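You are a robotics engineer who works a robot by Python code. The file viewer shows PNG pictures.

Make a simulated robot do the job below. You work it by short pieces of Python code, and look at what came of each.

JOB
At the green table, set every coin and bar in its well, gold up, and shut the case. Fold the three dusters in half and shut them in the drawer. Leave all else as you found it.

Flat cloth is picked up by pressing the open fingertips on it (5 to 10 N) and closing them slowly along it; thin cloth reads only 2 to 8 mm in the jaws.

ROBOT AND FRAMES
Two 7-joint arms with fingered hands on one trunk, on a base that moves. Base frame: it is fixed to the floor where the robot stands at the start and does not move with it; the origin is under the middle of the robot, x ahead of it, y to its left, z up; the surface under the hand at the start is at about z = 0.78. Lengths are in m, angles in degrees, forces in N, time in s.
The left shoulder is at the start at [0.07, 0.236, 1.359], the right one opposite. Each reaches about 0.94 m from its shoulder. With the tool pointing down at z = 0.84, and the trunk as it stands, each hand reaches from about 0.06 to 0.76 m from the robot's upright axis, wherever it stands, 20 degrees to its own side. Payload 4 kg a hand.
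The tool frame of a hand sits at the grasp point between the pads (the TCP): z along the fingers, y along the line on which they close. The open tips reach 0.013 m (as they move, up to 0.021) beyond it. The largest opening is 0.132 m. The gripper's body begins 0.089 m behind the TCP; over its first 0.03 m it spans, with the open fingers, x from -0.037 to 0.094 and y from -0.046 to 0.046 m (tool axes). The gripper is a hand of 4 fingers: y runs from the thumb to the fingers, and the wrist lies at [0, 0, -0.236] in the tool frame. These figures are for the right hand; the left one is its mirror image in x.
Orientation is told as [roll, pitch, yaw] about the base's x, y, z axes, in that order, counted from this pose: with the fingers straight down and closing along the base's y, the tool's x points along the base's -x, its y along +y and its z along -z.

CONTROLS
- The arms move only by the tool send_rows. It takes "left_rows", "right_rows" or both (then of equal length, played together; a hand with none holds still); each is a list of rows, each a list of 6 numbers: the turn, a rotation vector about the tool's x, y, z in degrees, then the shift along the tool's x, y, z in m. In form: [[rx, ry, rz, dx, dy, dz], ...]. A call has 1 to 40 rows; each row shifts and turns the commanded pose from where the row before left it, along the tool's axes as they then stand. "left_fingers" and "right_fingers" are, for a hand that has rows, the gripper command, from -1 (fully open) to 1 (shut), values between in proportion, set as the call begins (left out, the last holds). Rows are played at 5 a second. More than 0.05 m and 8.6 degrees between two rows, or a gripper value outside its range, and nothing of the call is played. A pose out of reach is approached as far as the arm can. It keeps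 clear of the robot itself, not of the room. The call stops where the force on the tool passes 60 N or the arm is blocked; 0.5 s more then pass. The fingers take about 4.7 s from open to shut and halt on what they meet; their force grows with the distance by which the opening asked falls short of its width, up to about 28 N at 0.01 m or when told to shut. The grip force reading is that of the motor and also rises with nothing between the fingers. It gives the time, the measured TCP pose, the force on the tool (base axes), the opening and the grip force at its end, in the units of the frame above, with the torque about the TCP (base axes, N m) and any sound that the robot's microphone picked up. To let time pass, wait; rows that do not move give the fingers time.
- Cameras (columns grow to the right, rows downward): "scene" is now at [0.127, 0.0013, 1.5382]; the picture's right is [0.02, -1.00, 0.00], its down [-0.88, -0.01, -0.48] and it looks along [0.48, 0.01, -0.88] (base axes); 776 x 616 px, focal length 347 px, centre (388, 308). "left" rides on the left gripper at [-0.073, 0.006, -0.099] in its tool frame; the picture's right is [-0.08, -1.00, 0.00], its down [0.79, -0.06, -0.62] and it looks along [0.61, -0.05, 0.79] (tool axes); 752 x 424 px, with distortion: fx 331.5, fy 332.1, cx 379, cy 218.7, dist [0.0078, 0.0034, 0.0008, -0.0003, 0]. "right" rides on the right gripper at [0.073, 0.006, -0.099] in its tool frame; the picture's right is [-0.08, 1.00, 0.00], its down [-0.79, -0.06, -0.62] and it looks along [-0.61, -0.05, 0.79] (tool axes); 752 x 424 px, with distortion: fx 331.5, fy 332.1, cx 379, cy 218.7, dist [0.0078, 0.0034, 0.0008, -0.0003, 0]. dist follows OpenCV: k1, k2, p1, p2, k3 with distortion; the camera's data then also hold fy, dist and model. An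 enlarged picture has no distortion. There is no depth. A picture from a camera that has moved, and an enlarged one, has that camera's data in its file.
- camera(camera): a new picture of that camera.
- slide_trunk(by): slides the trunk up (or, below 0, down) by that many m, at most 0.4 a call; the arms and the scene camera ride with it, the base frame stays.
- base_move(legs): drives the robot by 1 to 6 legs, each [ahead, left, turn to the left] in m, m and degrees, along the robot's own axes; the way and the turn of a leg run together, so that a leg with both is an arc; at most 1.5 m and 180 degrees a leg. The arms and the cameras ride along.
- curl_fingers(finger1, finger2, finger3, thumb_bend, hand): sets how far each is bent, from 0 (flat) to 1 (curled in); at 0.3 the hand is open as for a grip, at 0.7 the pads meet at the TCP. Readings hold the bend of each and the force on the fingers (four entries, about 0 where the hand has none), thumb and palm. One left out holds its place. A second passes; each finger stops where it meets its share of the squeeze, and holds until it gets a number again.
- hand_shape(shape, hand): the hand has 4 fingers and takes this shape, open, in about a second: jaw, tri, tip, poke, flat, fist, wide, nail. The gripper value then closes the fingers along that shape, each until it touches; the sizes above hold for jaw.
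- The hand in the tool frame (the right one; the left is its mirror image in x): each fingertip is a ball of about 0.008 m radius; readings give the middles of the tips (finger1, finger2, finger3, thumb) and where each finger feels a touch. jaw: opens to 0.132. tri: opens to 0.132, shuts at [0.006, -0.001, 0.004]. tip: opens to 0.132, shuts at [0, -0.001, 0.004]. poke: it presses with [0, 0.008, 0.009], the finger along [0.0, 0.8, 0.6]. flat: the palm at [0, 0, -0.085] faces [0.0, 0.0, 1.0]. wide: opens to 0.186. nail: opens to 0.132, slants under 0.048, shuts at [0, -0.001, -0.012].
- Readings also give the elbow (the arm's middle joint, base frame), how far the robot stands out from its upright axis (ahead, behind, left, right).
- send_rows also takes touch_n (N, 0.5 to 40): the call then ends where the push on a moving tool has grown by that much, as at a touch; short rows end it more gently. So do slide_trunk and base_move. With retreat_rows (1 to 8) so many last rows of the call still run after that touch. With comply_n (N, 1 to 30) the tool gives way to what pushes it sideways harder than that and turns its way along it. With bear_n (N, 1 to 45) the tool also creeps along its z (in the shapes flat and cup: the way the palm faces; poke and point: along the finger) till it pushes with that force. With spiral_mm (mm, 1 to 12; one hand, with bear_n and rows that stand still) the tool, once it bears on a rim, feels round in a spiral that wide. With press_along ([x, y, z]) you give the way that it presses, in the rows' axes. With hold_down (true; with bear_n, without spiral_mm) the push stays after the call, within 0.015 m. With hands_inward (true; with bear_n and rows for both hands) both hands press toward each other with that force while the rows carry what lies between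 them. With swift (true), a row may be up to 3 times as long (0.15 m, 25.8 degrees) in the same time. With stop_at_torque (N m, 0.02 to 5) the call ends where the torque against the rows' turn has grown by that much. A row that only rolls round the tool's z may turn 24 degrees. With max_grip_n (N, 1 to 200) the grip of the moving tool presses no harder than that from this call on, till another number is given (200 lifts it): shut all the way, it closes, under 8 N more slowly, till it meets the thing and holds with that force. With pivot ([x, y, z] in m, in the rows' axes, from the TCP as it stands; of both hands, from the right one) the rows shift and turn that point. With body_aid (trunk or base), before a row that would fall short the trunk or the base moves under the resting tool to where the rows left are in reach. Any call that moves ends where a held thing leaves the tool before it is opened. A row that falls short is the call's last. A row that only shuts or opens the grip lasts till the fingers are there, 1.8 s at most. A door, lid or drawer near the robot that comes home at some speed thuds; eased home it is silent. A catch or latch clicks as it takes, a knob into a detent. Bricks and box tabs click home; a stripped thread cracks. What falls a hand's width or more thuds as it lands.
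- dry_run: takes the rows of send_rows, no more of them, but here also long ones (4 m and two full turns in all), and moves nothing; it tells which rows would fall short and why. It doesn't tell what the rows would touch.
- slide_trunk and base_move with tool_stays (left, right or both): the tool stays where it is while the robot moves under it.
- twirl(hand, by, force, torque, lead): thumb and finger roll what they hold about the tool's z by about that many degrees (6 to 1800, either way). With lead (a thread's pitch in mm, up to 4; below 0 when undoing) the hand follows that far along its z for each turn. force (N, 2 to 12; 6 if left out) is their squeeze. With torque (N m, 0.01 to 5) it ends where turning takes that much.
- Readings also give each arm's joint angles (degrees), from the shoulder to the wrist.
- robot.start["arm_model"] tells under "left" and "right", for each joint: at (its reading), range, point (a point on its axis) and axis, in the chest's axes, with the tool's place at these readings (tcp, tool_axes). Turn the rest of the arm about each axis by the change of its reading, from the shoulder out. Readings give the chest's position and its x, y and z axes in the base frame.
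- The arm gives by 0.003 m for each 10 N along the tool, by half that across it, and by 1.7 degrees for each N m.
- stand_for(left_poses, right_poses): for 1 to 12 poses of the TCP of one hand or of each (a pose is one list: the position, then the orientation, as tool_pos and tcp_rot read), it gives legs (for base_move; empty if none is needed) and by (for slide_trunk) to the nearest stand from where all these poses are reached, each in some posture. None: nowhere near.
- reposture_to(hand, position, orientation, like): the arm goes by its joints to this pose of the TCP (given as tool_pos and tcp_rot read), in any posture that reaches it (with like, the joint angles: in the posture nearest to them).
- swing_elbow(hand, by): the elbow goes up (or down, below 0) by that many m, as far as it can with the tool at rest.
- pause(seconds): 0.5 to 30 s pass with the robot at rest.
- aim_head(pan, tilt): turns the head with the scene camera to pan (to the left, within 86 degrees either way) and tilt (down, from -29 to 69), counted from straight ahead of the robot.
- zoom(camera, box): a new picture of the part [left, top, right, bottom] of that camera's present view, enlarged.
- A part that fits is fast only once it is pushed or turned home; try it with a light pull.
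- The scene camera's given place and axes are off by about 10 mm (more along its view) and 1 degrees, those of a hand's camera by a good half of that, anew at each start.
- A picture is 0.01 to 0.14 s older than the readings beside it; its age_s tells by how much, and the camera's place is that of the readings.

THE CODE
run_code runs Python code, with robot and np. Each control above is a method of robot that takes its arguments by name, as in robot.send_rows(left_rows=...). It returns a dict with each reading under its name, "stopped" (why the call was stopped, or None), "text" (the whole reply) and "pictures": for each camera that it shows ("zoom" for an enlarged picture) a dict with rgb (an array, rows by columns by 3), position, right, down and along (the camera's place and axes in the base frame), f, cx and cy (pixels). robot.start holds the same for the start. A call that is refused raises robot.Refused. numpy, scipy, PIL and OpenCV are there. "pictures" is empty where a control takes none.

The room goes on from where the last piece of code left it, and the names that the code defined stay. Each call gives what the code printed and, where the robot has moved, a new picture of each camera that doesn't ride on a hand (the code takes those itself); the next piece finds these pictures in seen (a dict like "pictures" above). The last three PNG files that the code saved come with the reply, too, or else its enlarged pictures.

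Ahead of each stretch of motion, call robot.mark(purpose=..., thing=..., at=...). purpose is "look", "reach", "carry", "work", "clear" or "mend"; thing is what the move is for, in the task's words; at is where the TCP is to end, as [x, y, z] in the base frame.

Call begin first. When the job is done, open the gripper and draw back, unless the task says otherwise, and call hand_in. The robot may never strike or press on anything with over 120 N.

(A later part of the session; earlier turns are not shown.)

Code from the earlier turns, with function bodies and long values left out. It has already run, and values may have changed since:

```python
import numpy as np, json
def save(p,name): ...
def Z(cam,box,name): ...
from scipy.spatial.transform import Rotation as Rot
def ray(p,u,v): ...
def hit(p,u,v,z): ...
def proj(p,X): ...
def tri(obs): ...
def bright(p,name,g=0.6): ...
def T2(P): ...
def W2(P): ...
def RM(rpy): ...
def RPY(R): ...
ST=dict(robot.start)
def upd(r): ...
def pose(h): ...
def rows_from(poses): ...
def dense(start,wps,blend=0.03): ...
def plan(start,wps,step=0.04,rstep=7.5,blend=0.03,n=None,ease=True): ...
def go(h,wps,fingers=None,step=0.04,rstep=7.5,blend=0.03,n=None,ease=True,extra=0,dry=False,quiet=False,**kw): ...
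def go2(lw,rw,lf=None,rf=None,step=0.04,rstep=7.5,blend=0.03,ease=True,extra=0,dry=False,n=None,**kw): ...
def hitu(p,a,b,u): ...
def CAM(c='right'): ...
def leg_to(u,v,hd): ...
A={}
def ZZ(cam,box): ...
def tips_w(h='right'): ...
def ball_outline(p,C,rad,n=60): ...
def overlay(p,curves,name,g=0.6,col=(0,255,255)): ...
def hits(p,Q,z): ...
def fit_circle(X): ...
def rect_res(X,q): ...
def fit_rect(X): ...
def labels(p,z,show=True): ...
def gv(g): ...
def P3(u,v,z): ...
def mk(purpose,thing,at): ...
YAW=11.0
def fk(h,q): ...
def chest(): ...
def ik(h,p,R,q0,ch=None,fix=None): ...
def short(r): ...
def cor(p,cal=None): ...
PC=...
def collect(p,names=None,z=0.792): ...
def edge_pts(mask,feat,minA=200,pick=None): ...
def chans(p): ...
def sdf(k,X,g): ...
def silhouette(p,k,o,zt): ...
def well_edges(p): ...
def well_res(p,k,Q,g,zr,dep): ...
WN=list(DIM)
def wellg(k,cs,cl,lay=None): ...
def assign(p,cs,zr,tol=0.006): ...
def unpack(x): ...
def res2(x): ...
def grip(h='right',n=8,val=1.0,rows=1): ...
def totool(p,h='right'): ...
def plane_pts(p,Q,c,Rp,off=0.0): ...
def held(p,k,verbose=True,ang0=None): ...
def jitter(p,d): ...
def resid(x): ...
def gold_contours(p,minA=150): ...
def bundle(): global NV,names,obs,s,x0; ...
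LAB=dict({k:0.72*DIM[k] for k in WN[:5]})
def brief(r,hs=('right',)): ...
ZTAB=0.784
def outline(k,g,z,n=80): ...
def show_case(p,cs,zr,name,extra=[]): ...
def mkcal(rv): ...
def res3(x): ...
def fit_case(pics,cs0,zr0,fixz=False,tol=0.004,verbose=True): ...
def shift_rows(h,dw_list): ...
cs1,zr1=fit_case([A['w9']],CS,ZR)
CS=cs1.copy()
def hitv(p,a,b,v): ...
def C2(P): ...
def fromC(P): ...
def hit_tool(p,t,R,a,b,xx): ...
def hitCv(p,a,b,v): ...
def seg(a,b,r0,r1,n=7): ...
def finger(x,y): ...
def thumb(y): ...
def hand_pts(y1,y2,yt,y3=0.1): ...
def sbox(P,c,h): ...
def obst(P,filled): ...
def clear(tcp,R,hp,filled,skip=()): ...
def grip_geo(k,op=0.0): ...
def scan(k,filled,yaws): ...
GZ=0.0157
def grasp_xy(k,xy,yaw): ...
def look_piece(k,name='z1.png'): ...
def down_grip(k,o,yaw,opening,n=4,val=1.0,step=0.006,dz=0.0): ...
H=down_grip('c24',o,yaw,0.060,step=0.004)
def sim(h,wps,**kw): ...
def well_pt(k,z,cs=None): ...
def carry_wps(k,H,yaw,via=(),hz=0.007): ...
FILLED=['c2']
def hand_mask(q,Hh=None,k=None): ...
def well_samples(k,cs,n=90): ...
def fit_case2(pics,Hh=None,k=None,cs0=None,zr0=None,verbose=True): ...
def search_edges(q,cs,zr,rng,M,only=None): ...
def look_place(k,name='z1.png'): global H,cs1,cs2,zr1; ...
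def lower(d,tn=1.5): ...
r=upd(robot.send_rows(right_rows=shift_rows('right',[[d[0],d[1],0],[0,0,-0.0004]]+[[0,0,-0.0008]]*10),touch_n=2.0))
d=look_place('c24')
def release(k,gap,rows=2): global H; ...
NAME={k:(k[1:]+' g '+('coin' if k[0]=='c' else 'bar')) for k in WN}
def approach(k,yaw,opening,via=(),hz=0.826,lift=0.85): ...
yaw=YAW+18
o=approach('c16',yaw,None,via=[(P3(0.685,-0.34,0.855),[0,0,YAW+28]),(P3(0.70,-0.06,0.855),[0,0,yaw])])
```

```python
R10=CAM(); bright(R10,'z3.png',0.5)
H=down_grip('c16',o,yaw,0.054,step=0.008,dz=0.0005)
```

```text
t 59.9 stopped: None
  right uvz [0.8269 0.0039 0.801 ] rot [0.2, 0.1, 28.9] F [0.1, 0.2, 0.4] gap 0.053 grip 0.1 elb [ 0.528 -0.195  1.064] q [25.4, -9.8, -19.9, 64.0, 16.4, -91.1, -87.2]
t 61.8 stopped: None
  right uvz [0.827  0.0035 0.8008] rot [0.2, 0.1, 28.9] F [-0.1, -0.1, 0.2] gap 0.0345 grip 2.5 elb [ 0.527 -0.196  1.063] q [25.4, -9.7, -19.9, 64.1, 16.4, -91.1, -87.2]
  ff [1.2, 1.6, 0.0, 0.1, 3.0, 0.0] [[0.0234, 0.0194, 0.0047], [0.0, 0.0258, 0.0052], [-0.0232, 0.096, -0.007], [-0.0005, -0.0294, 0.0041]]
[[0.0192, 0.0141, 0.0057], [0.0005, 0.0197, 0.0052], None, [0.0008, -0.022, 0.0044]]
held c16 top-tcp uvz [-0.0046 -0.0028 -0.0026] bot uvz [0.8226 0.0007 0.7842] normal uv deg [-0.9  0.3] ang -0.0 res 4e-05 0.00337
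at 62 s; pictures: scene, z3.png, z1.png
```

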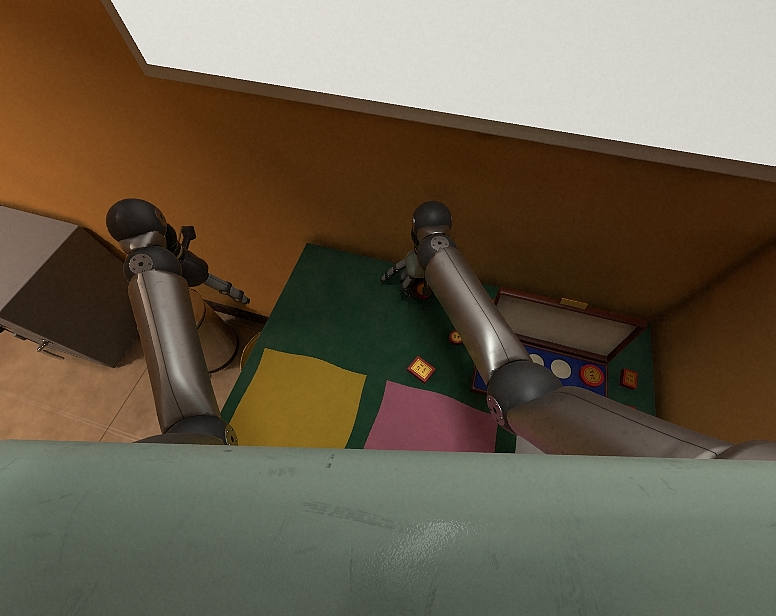

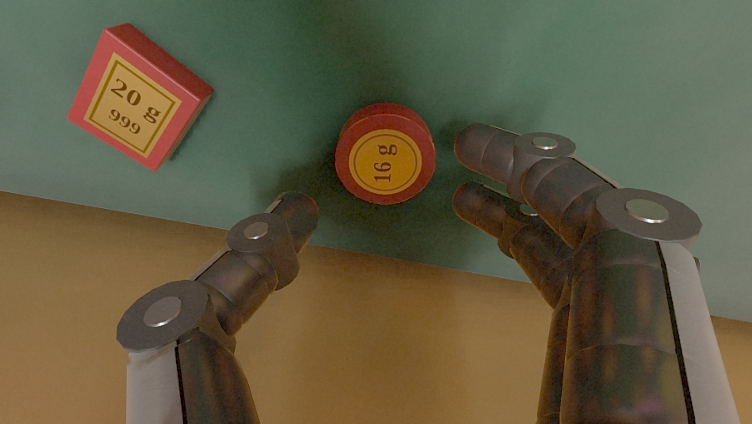

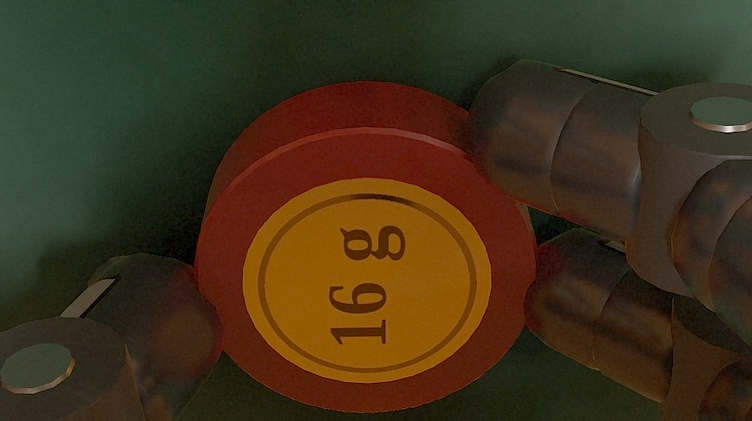

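```python
def carry(k,yaw,via=(),hz=0.005):
    wps,end=carry_wps(k,H,yaw,via,hz); t=short(go('right',wps,dry=True,step=0.03,blend=0.025))
    if 'every row' not in t: print(t); return None
    mk('carry',NAME[k],end); r=go('right',wps,step=0.03,blend=0.025,extra=1); print(r['right_finger forces'])
    if r['stopped']: return None
    return look_place(k)
d=carry('c16',yaw,via=[(P3(0.695,-0.06,0.852),None)])
```

```text
t 66.6 stopped: None
  right uvz [ 0.7106 -0.3351  0.8206] rot [0.2, -0.3, 29.0] F [-0.3, -0.4, 0.0] gap 0.0345 grip 2.9 elb [ 0.357 -0.343  1.013] q [-10.1, 3.9, 9.8, 111.3, 26.5, -102.9, -127.7]
[1.3, 1.5, 0.0, 0.0, 2.9, 0.0]
held c16 top-tcp uvz [-0.0049 -0.0028 -0.0024] bot uvz [ 0.7054 -0.3383  0.8042] normal uv deg [1.2 1.5] ang -0.0 res 2e-05 0.00667
case [[('c16', 24), ('b10', 48), ('b20', 68), ('b50', 45)], [('c16', 25)]] [ 0.7063 -0.1866] 11.26 0.8006 res 6e-05
to well (all) [ 0.0016 -0.0019 -0.0037]
to well (own edge, n=27) [ 0.0016 -0.0012 -0.0037] dang
at 67 s; pictures: scene, z1.png, z2.png
```

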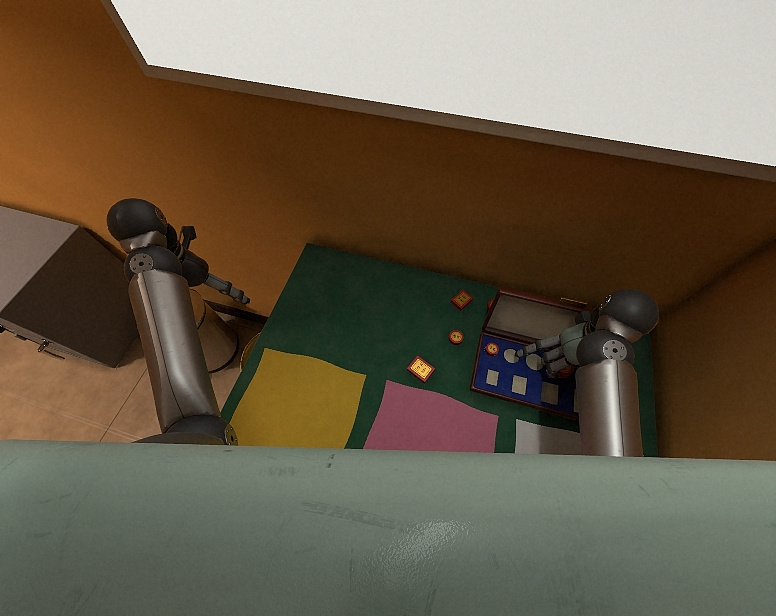

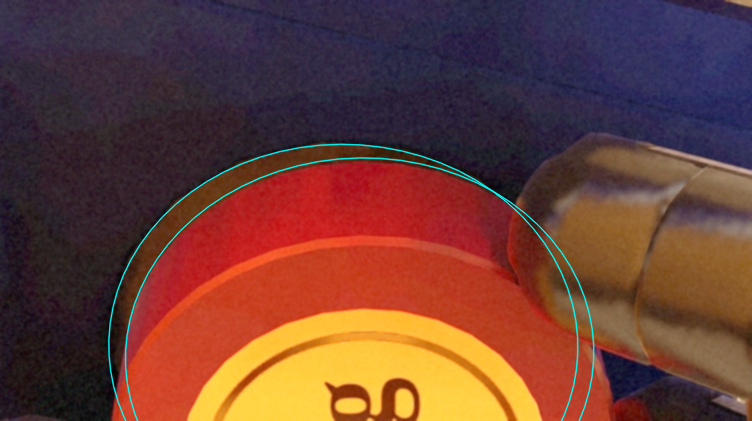

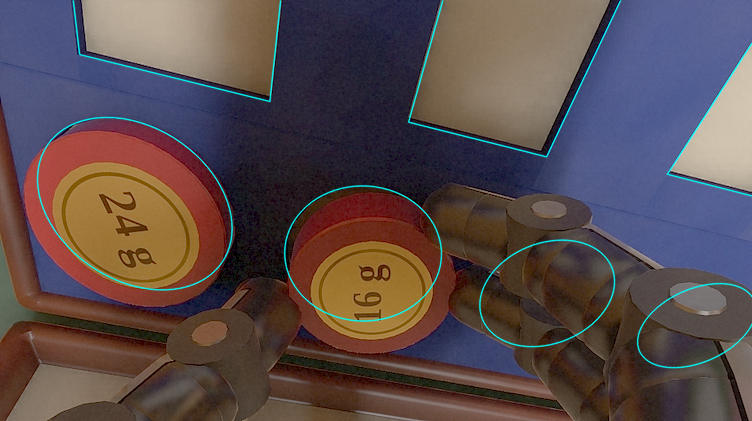

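```python
def lower(k,d,tn=2.0):
    r=upd(robot.send_rows(right_rows=shift_rows('right',[[d[0],d[1],0],[0,0,-0.0005]]+[[0,0,-0.001]]*11),touch_n=tn)); brief(r); print(r['right_finger forces'],r.get('right_touch'))
    return look_place(k)
d=lower('c16',W2([0.0014,-0.0012,0]))
```

```text
t 69.0 stopped: stopped in row 9 (right hand): the force on the tool changed by as much as was asked; the commanded pose now lies on the row's line, as far along as the tool got
  right uvz [ 0.7122 -0.3361  0.8158] rot [0.2, -0.3, 29.0] F [-0.2, -0.6, 0.1] gap 0.0345 grip 3.2 elb [ 0.358 -0.34   1.012] q [-9.8, 3.5, 10.2, 110.4, 26.2, -102.2, -128.1]
  !! stopped in row 9 (right hand): the force on the tool changed by as much as was asked; the commanded pose now lies on the row's line, as far along as the tool got
[1.4, 1.7, 0.0, 0.1, 3.0, 0.1] [[0.019, 0.0142, 0.0051], [0.0013, 0.0199, 0.0064], None, [0.0009, -0.022, 0.0047]]
held c16 top-tcp uvz [-0.0047 -0.0025 -0.0024] bot uvz [ 0.7072 -0.3389  0.7994] normal uv deg [1.3 1.5] ang 0.0 res 2e-05 0.00693
case [[('b10', 36), ('b20', 66), ('b50', 44)], [('c16', 15)]] [ 0.7065 -0.1868] 11.24 0.8003 res 4e-05
to well (all) [-0.     -0.0014  0.0008]
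to well (own edge, n=19) [ 0.0001 -0.0005  0.0008] dang
at 69 s; pictures: scene, z1.png, z2.png
```

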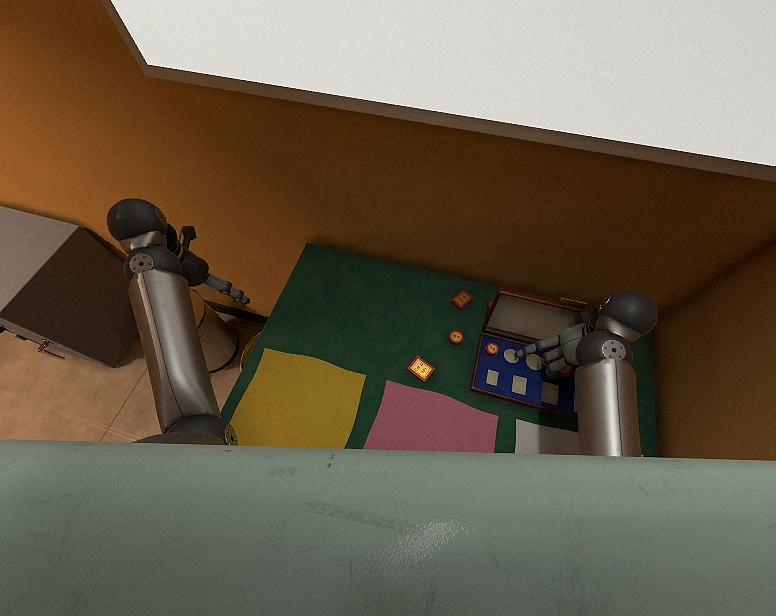

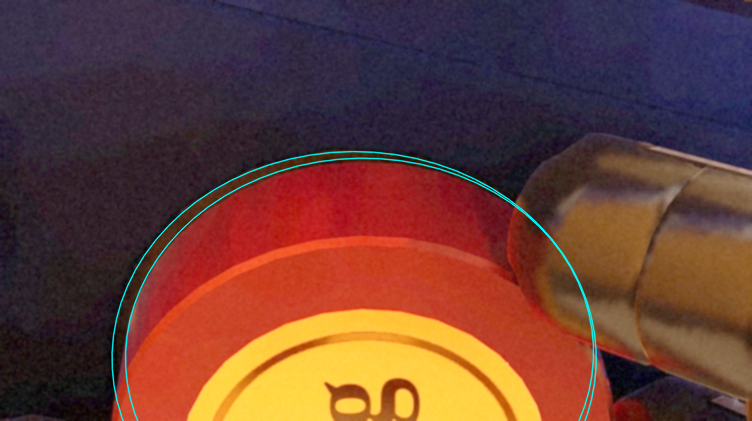

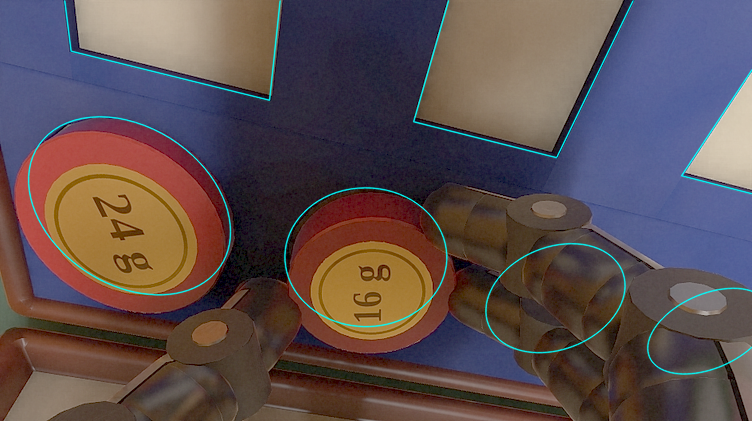

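```python
e=release('c16',0.046)
```

```text
t 70.7 stopped: None
  right uvz [ 0.7123 -0.3361  0.816 ] rot [0.2, -0.3, 29.0] F [0.1, -0.2, 0.1] gap 0.046 grip 0.1 elb [ 0.358 -0.34   1.012] q [-9.8, 3.5, 10.2, 110.4, 26.2, -102.2, -128.1]
[0.0, 0.0, 0.1, 0.0, 0.0, 0.0]
held c16 top-tcp uvz [-0.0046 -0.0026 -0.0059] bot uvz [ 0.7079 -0.3387  0.7961] normal uv deg [-0.9  0.2] ang 0.0 res 3e-05 0.00029
well - piece [-0.0007 -0.0007  0.0041]
at 71 s; pictures: scene, z1.png
```

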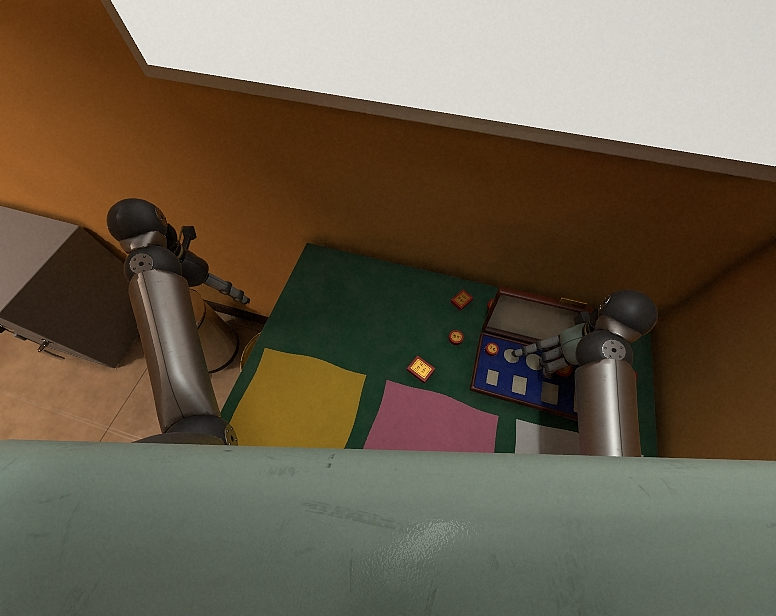

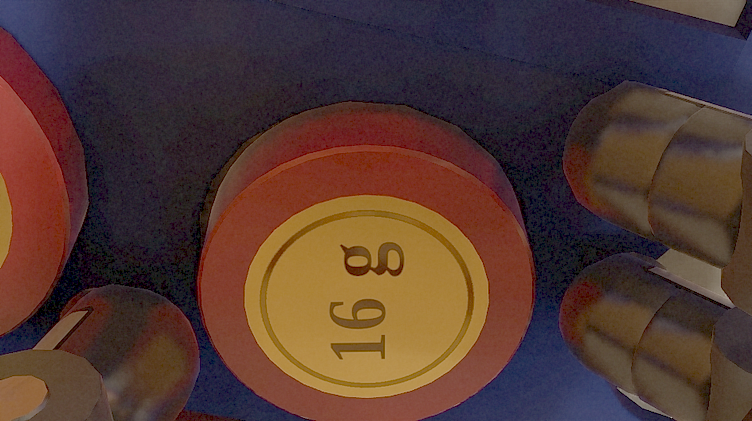

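```python
FILLED.append('c16'); ZSEAT=0.7961
def path_clear(wps,y1,y2,yt,y3=0.1,filled=None,start=None):
    hp,_=hand_pts(y1,y2,yt,y3); best={}; Rc=Rot.from_rotvec([0,0,-CS[2]]).as_matrix()
    for p,R in plan(start or pose('right'),wps,0.008,3,0.025)[3:]:
        for k,v in clear(C2(p),Rc@R,hp,FILLED if filled is None else filled,skip=('rimL','rimR','rimB','rimF')).items(): best[k]=min(best.get(k,9),v)
    return {k:round(v*1000,1) for k,v in best.items()}
yaw=YAW-19; g=grasp_xy('b20',W2(PC['b20']),yaw); p0=pose('right')[0]
via=[(P3(0.69,-0.30,0.853),[0,0,YAW+10]),(P3(0.695,-0.06,0.853),[0,0,YAW]),(P3(0.79,-0.065,0.85),[0,0,yaw])]
print(path_clear([(np.array([p0[0],p0[1],0.85]),None)]+via+[(np.array([*g,0.85]),[0,0,yaw]),(np.array([*g,0.80]),None)],0.034,0.034,-0.036,0.104))
```

```text
{'c2': 29.1, 'c24': 14.5, 'c16': 16.1, 'lid': 10.9, 'wall': 18.3, 'wallR': 159.9}
at 71 s; pictures: none, as the robot has not moved
```

```python
o=approach('b20',yaw,0.05,via=via)
R11=CAM(); bright(R11,'z2.png',0.5)
```

```text
t 74.7 stopped: None
  right uvz [ 0.8267 -0.1002  0.8251] rot [-0.3, 0.0, -8.0] F [-0.3, -0.2, 0.4] gap 0.0495 grip 0.1 elb [ 0.509 -0.257  1.04 ] q [18.6, -0.9, -17.7, 80.5, 28.4, -99.6, -66.9]
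look b20 [ 0.8221 -0.0977] ztop 0.798 {'ang': -19.9211, 'L': 0.0338, 'W': 0.024, 'e': 0.0}
at 75 s; pictures: scene, z1.png, z2.png
```

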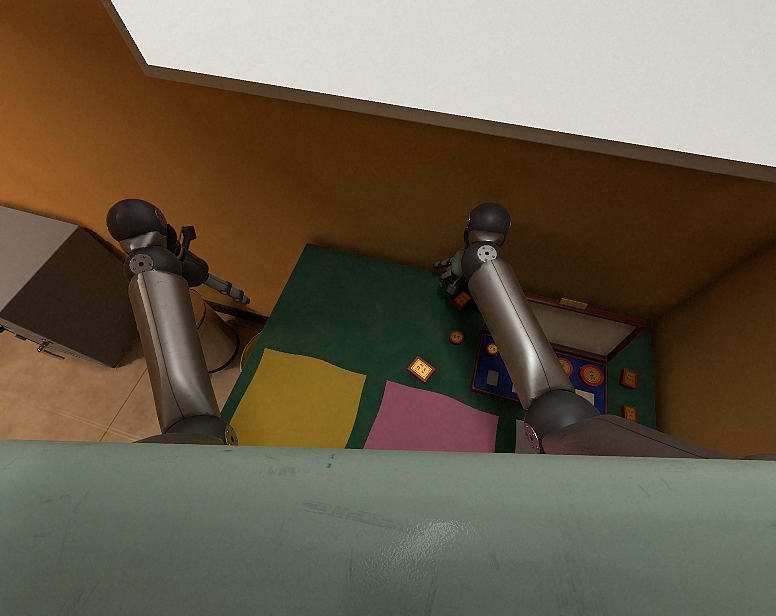

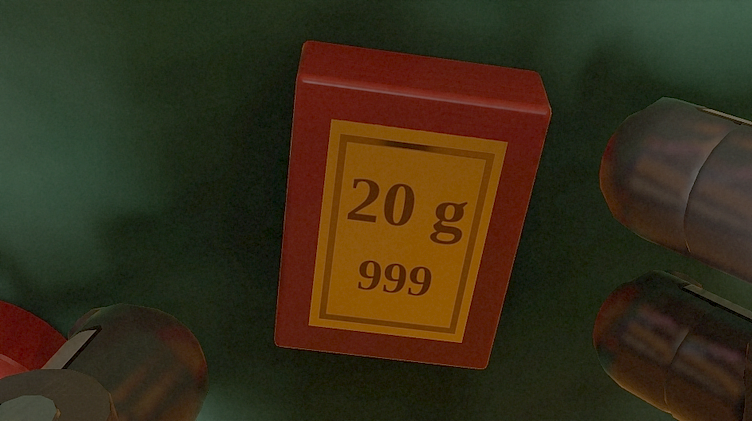

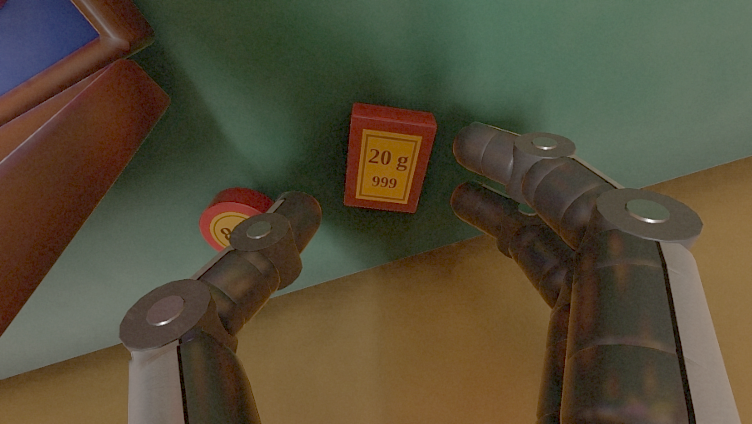

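```python
def bar_label(k,o,z=0.7985):
    q,_=fit_rect(hits(cor(o['pic']),o['Q'],z)); LAB[k]=(q[3],q[4]); o['z']=z; o['xy']=q[:2]; print(k,LAB[k])
bar_label('b20',o)
H=down_grip('b20',o,yaw,0.05,n=4,val=gv(0.034-0.005),step=0.008,dz=0.0003)
print('bar - hand yaw',H['ang']-ST['right_tcp_rot'][2])
```

```text
b20 (np.float64(0.0336440367945868), np.float64(0.023897638667960217))
t 75.9 stopped: None
  right uvz [ 0.8279 -0.0994  0.7999] rot [-0.3, 0.0, -8.0] F [-0.4, -0.4, 0.5] gap 0.0495 grip 0.1 elb [ 0.506 -0.249  1.04 ] q [18.3, -2.5, -15.8, 76.2, 27.4, -95.2, -67.5]
t 77.2 stopped: None
  right uvz [ 0.8279 -0.0997  0.7999] rot [-0.3, 0.0, -8.0] F [0.0, -0.3, 0.3] gap 0.0325 grip 3.6 elb [ 0.505 -0.249  1.04 ] q [18.3, -2.5, -15.8, 76.3, 27.4, -95.2, -67.5]
  ff [1.3, 1.4, 0.0, 0.1, 2.6, 0.0] [[0.0234, 0.0248, 0.0044], [0.0011, 0.0239, 0.0048], [-0.0228, 0.0967, -0.0066], [-0.0002, -0.0246, 0.003]]
[[0.0232, 0.0175, 0.0048], [0.0002, 0.017, 0.0051], None, [-0.0005, -0.0175, 0.0033]]
held b20 top-tcp uvz [-0.0044  0.002  -0.0017] bot uvz [ 0.8234 -0.0979  0.7842] normal uv deg [0.1 1. ] ang -9.7 res 3e-05 0.00716
bar - hand yaw -1.6626851940391632
at 77 s; pictures: scene, z1.png
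```

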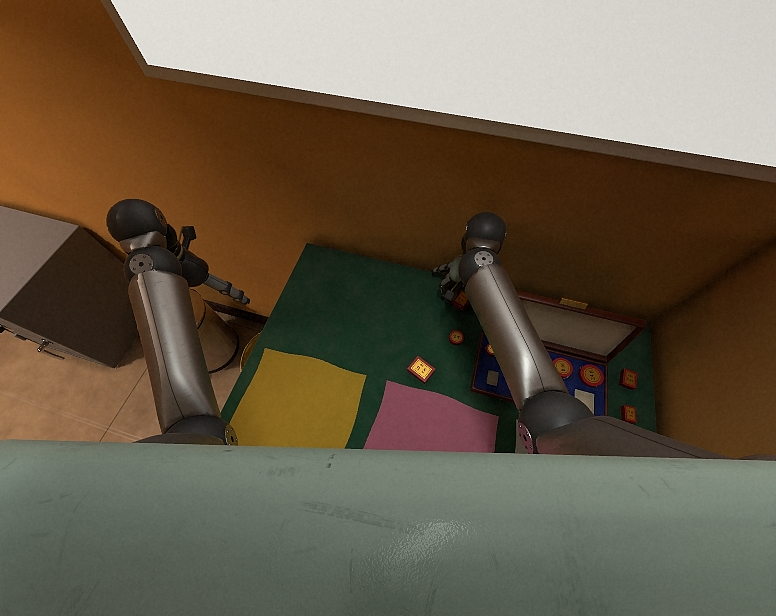

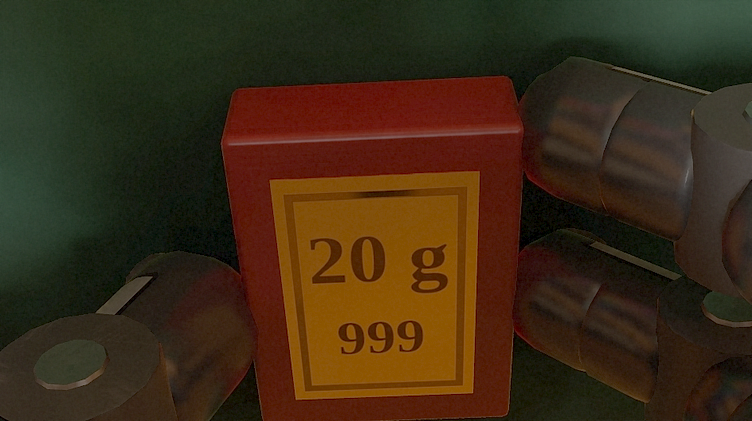

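```python
def bar_yaw(): return ST['right_tcp_rot'][2]+((11.25-H['ang']+90)%180-90)
yaw=bar_yaw(); via=[(P3(0.79,-0.065,0.85),None),(P3(0.68,-0.07,0.852),[0,0,yaw])]
print(path_clear(carry_wps('b20',H,yaw,via,0.005)[0],0.025,0.025,-0.025))
d=carry('b20',yaw,via)
```

```text
{'c2': 34.0, 'c24': 45.4, 'c16': 26.6, 'lid': 15.0, 'wall': 18.4, 'wallR': 178.2}
t 81.2 stopped: None
  right uvz [ 0.6492 -0.3203  0.8198] rot [0.3, -0.2, 12.9] F [-0.3, -0.2, 0.1] gap 0.0325 grip 3.7 elb [ 0.303 -0.367  1.023] q [-20.0, 5.9, 3.0, 119.7, 35.6, -101.8, -112.7]
[1.6, 1.6, 0.0, 0.1, 3.0, 0.0]
held b20 top-tcp uvz [-0.005   0.     -0.0013] bot uvz [ 0.6444 -0.3202  0.8045] normal uv deg [-0.5 -0.3] ang 11.8 res 2e-05 0.00546
case [[('c8', 43), ('b10', 41), ('b20', 25), ('b50', 105)], [('b20', 28), ('b50', 15)]] [ 0.7058 -0.1856] 11.32 0.8014 res 5e-05
to well (all) [ 0.0002  0.0001 -0.0031]
to well (own edge, n=29) [ 0.0002 -0.0003 -0.0031] dang -0.5
at 81 s; pictures: scene, z1.png, z2.png
```

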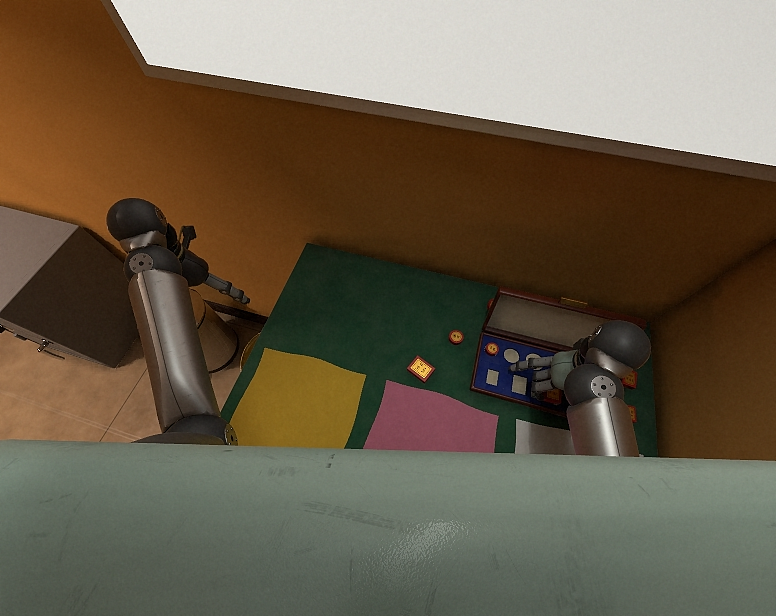

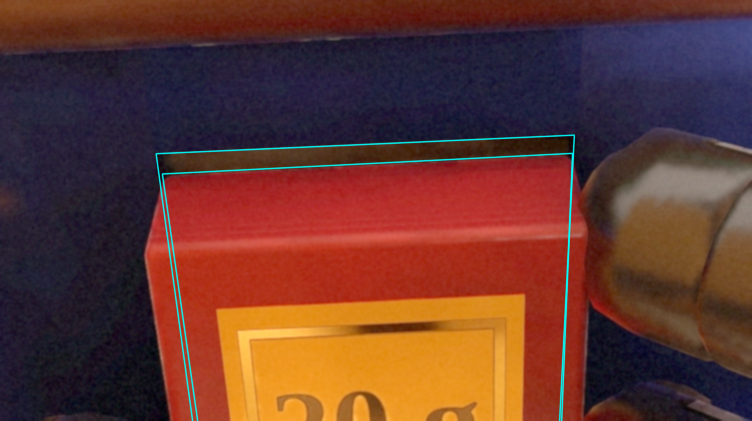

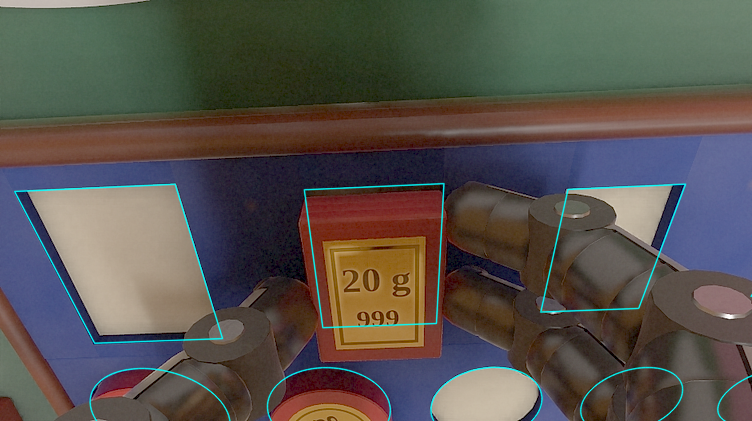

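```python
def lower(k,d,tn=2.0,dang=0.0):
    rows=shift_rows('right',[[d[0],d[1],0],[0,0,-0.0005]]+[[0,0,-0.001]]*11); rows[0][2]=-float(dang)
    r=upd(robot.send_rows(right_rows=rows,touch_n=tn)); brief(r); print(r['right_finger forces'],r.get('right_touch'))
    return look_place(k)
d=lower('b20',d,dang=-0.5)
```

```text
t 83.3 stopped: stopped in row 8 (right hand): the force on the tool changed by as much as was asked; the commanded pose now lies on the row's line, as far along as the tool got
  right uvz [ 0.65   -0.3204  0.8154] rot [0.3, -0.2, 12.4] F [-0.2, 0.0, -0.2] gap 0.0325 grip 4.1 elb [ 0.303 -0.364  1.023] q [-19.8, 5.5, 3.1, 119.0, 35.7, -101.1, -112.6]
  !! stopped in row 8 (right hand): the force on the tool changed by as much as was asked; the commanded pose now lies on the row's line, as far along as the tool got
[1.6, 1.6, 0.0, 0.0, 3.1, 0.1] [[0.0228, 0.0183, 0.0051], [-0.0003, 0.0172, 0.0054], None, [0.0003, -0.0169, 0.0027]]
held b20 top-tcp uvz [-0.0048  0.0001 -0.0016] bot uvz [ 0.6455 -0.3203  0.7998] normal uv deg [-0.8 -0.1] ang 11.3 res 3e-05 0.00724
case [[('c8', 35), ('b10', 41), ('b50', 103)], [('b50', 10)]] [ 0.7059 -0.1856] 11.32 0.8013 res 4e-05
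to well (all) [-0.0007  0.0002  0.0015]
to well (own edge, n=0) [-0.0007  0.0002  0.0015] dang -0.01
at 83 s; pictures: scene, z1.png, z2.png
```

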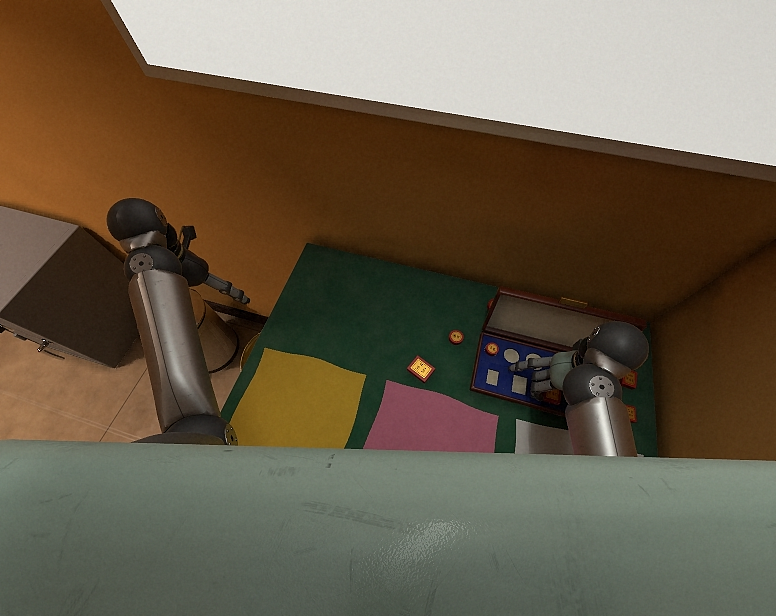

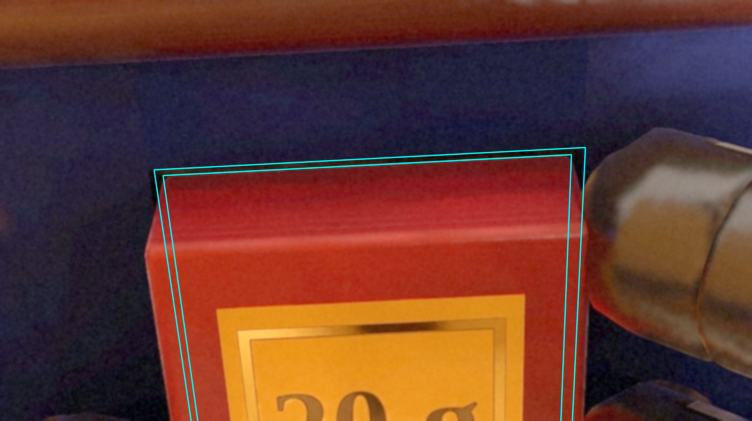

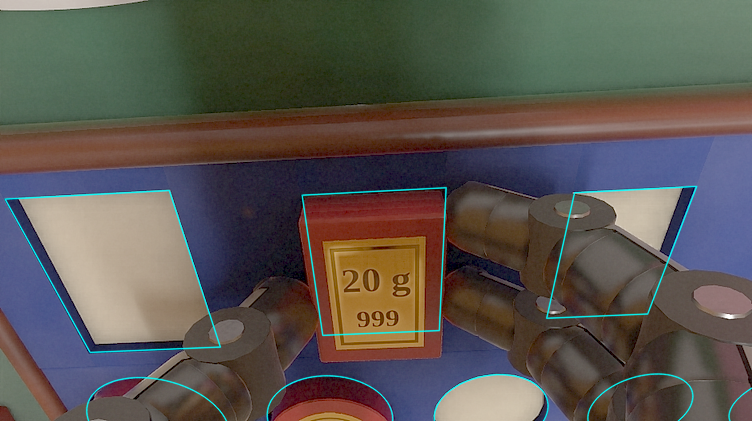

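```python
e=release('b20',0.040)
o8=[o for o in labels(cor(A['r2_pieces']),0.7985,False) if np.linalg.norm(T2(o['xy'])-np.array(PC['c8']))<0.02]; print([(T2(o['xy']),o.get('d')) for o in o8])
q=cor(R11); print('c8 from R11',T2(hit(q,232,224,0.7985)), 'lid low back corner',hitCv(q,168,100,0.0306),'lid back edge',hitCv(q,2,333,0.0306),hitCv(q,85,215,0.0306))
Rc=Rot.from_rotvec([0,0,-CS[2]]).as_matrix()
for yw in (0,-4,-8,-12,-16):
  for pit in (0,4,8):
    R=RM([0,pit,yw]); hp,_=hand_pts(0.074,0.074,-0.076,0.1); tt=np.array([0.1215,-0.029,ZTAB+0.0115]); tcp=tt-R@np.array([0,-0.076,0.0042])
    dd=clear(tcp,R,hp,[],skip=('rimL','rimR','rimB','rimF','wallR')); P=tcp+hp[:,:3]@R.T
    print(yw,pit,tcp,{k:round(v*1000,1) for k,v in dd.items()},'table',round(((P[:,2]-hp[:,3]).min()-ZTAB)*1000,1))
```

```text
t 85.2 stopped: None
  right uvz [ 0.6497 -0.3203  0.8151] rot [0.3, -0.2, 12.4] F [-0.2, -0.6, 1.6] gap 0.0393 grip 0.0 elb [ 0.303 -0.364  1.023] q [-19.8, 5.4, 3.1, 119.0, 35.7, -101.0, -112.6]
[0.3, 0.4, 0.1, 0.0, 0.5, 0.1]
held b20 top-tcp uvz [-0.0047  0.0002 -0.0053] bot uvz [ 0.6452 -0.3201  0.7958] normal uv deg [-0.7  0.3] ang 12.3 res 5e-05 9e-05
well - piece [-0.0004  0.0001  0.0055]
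[]
c8 from R11 [ 0.8206 -0.1789  0.7985] lid low back corner [0.0565 0.0306 0.8095] lid back edge [0.0718 0.0306 0.8898] [0.0662 0.0306 0.8622]
0 0 [0.1215 0.047  0.7997] {'lid': 0.9, 'wall': 36.5} table 1.8
0 4 [0.1218 0.047  0.7997] {'lid': 5.9, 'wall': 19.7} table 1.8
0 8 [0.1221 0.047  0.7997] {'lid': 4.8, 'wall': 3.1} table 1.8
-4 0 [0.1268 0.0468 0.7997] {'lid': 3.5, 'wall': 31.2} table 1.8
-4 4 [0.1271 0.0468 0.7997] {'lid': 9.6, 'wall': 14.5} table 1.8
-4 8 [0.1274 0.0468 0.7997] {'lid': 8.6, 'wall': -2.1} table 1.8
-8 0 [0.1321 0.0463 0.7997] {'lid': 6.4, 'wall': 25.9} table 1.8
-8 4 [0.1324 0.0462 0.7997] {'lid': 13.5, 'wall': 9.3} table 1.8
-8 8 [0.1327 0.0462 0.7997] {'lid': 12.3, 'wall': -7.2} table 1.8
-12 0 [0.1373 0.0453 0.7997] {'lid': 9.3, 'wall': 15.7} table 1.8
-12 4 [0.1376 0.0453 0.7997] {'lid': 17.0, 'wall': 4.3} table 1.8
-12 8 [0.1379 0.0452 0.7997] {'lid': 15.6, 'wall': -12.0} table 1.8
-16 0 [0.1424 0.0441 0.7997] {'lid': 12.3, 'wall': 4.2} table 1.8
-16 4 [0.1427 0.044  0.7997] {'lid': 20.4, 'wall': -0.6} table 1.8
-16 8 [0.143  0.0439 0.7997] {'lid': 19.1, 'wall': -16.6} table 1.8
at 85 s; pictures: scene, z1.png
```

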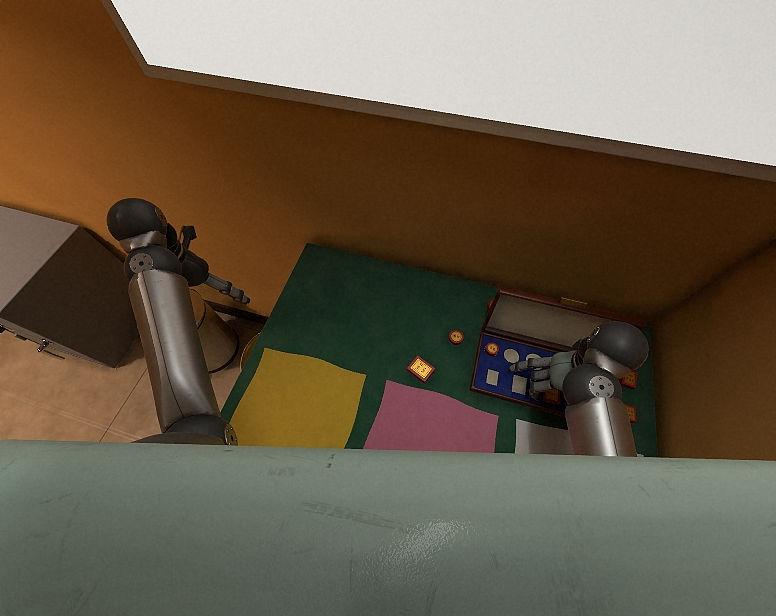

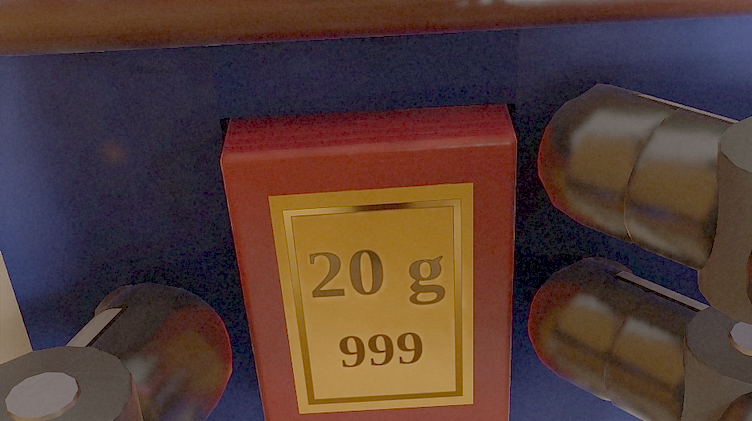

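```python
FILLED.append('b20'); PC['c8']=(0.8225,-0.1805)
def CW(u,v,z): return fromC(np.array([u,v,z]))
ca=np.degrees(CS[2]); rot8=Rot.from_rotvec([0,0,CS[2]]).as_matrix()@RM([0,2.5,-8])
def hook_tcp(cxy,z): 
    t=np.array([*cxy,0])-rot8@np.array([0.0015,-0.076+0.0095+0.019+0.004,0.004]); t[2]=z; return t
t8=hook_tcp(W2(PC['c8']),0.822); print(C2(t8)); p0=pose('right')[0]
wps=[(np.array([p0[0],p0[1],0.85]),None),(CW(-0.04,0.13,0.852),[0,0,YAW]),(CW(0.128,0.13,0.835),rot8),(t8,rot8)]
print(path_clear(wps[:2],0.04,0.04,-0.04),path_clear(wps[2:]+[(t8-[0,0,0.022],None)],0.074,0.074,-0.076,start=(wps[1][0],RM(wps[1][1])))); print(short(go('right',wps,dry=True)))
```

```text
[0.1247 0.0465 0.822 ]
{'c2': 39.4, 'c24': 40.1, 'c16': 34.3, 'b20': 20.9, 'lid': 72.2, 'wall': 198.0, 'wallR': 173.5} {'c2': 42.7, 'c24': 184.8, 'c16': 138.0, 'b20': 166.3, 'lid': 3.4, 'wall': 20.8, 'wallR': 336.7}
every row is in reach
at 85 s; pictures: scene
```

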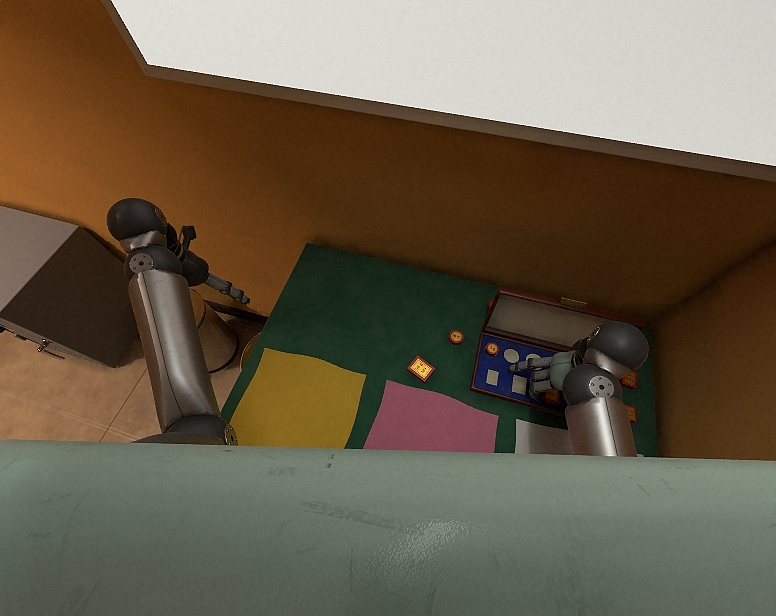

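```python
rot8=Rot.from_rotvec([0,0,CS[2]]).as_matrix()@RM([0,3.5,-10.5]); t8=hook_tcp(W2(PC['c8']),0.822)
wps=[(np.array([p0[0],p0[1],0.85]),None),(CW(-0.04,0.125,0.852),[0,0,YAW]),(CW(0.126,0.125,0.826),rot8)]
print(path_clear([(t8,rot8),(t8-[0,0,0.022],None)],0.074,0.074,-0.076,start=wps[2]))
mk('reach','8 g coin',t8-[0,0,0.022])
r=go('right',wps,step=0.035,blend=0.04,fingers=-1); print(r['right_fingertips'])
R12=CAM(); bright(R12,'z2.png',0.5)
px=proj(cor(R12),np.array([*W2(PC['c8']),0.7985])); print(px)
p=ZZ('right',[max(px[0]-110,0),px[1]-70,max(px[0]-110,0)+250,px[1]+70]); bright(p,'z1.png'); labels(cor(p),0.7985);
```

```text
{'c2': 89.3, 'c24': 184.2, 'c16': 137.2, 'b20': 166.8, 'lid': 5.4, 'wall': 17.2, 'wallR': 336.9}
t 88.5 stopped: None
  right uvz [ 0.8302 -0.0578  0.8253] rot [0.2, 3.8, 1.1] F [-0.2, -0.3, 0.4] gap 0.132 grip 0.1 elb [ 0.526 -0.224  1.054] q [23.4, -5.7, -16.1, 72.5, 24.1, -99.8, -72.1]
[[0.0224, 0.0746, 0.0052], [-0.0005, 0.0741, 0.0044], [-0.0227, 0.101, -0.0112], [0.0001, -0.0743, 0.0044]]
[134.0776 223.5208]
   {'kind': 'c', 'xy': array([ 0.8469, -0.0196]), 'd': np.float64(0.0277), 'e': np.float64(0.0)} uv [ 0.8276 -0.1809]
at 89 s; pictures: scene, z2.png, z1.png
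```

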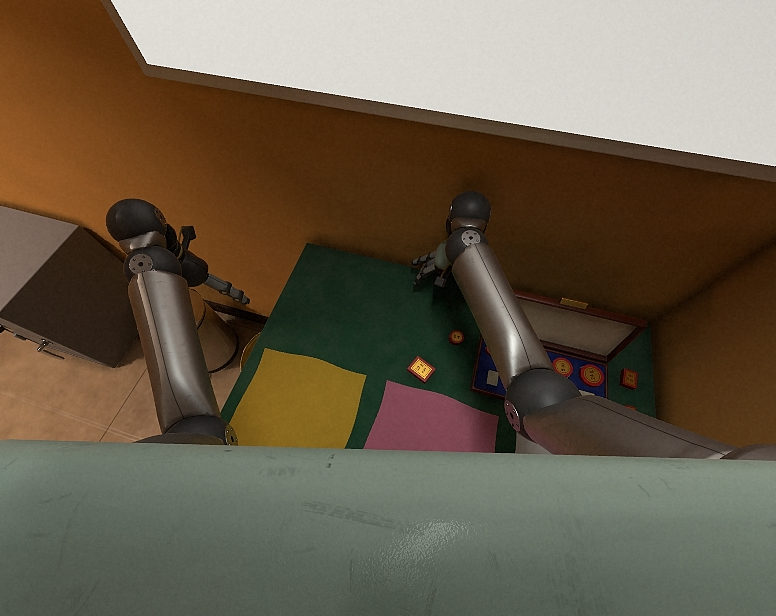

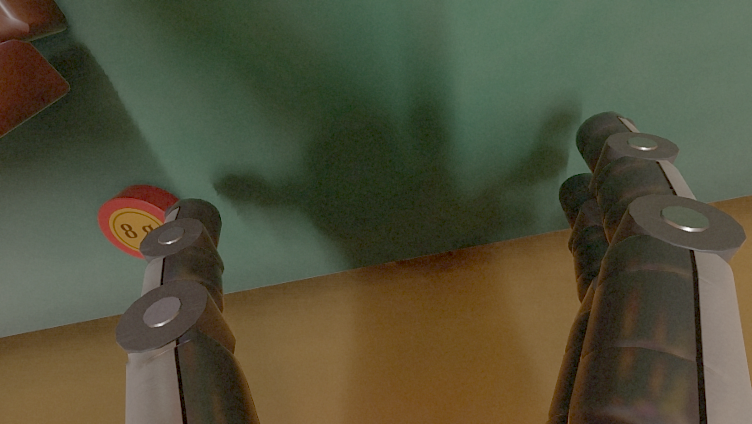

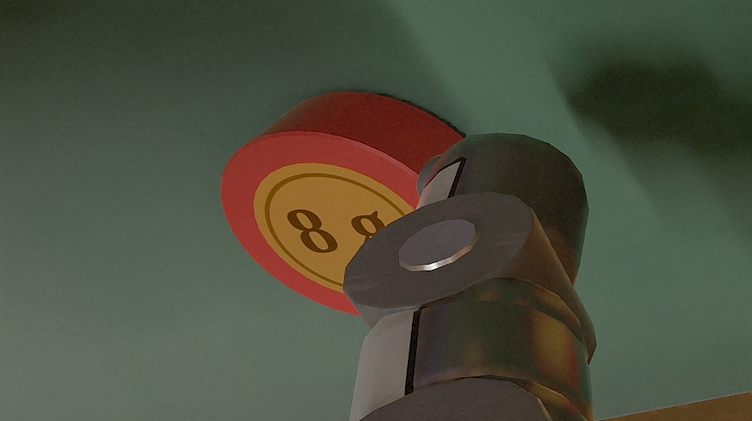

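```python
PC['c8']=(0.8265,-0.180); t8=hook_tcp(W2(PC['c8']),0.821); print(C2(t8),path_clear([(t8,rot8),(t8-[0,0,0.021],None)],0.074,0.074,-0.076))
r=go('right',[(t8,rot8)],step=0.01,touch_n=4)
R13=CAM(); bright(R13,'z2.png',0.5)
o=look_piece('c8')
t,R=pose('right'); print('coin in tool',R.T@(np.array([*o['xy'],o['z']])-t))
```

```text
[0.1306 0.0466 0.821 ] {'c2': 91.6, 'c24': 186.7, 'c16': 140.2, 'b20': 170.5, 'lid': 8.8, 'wall': 13.2, 'wallR': 337.4}
t 92.3 stopped: None
  right uvz [ 0.836  -0.1387  0.8214] rot [-0.2, 3.4, 1.1] F [-0.3, -0.2, 0.1] gap 0.132 grip 0.1 elb [ 0.513 -0.262  1.04 ] q [18.9, -0.7, -9.4, 79.2, 21.2, -101.6, -76.8]
look c8 [ 0.827  -0.1801] ztop 0.7993 {'d': 0.0276, 'e': 0.0}
coin in tool [ 0.0004 -0.0423  0.0223]
at 92 s; pictures: scene, z2.png, z1.png
```

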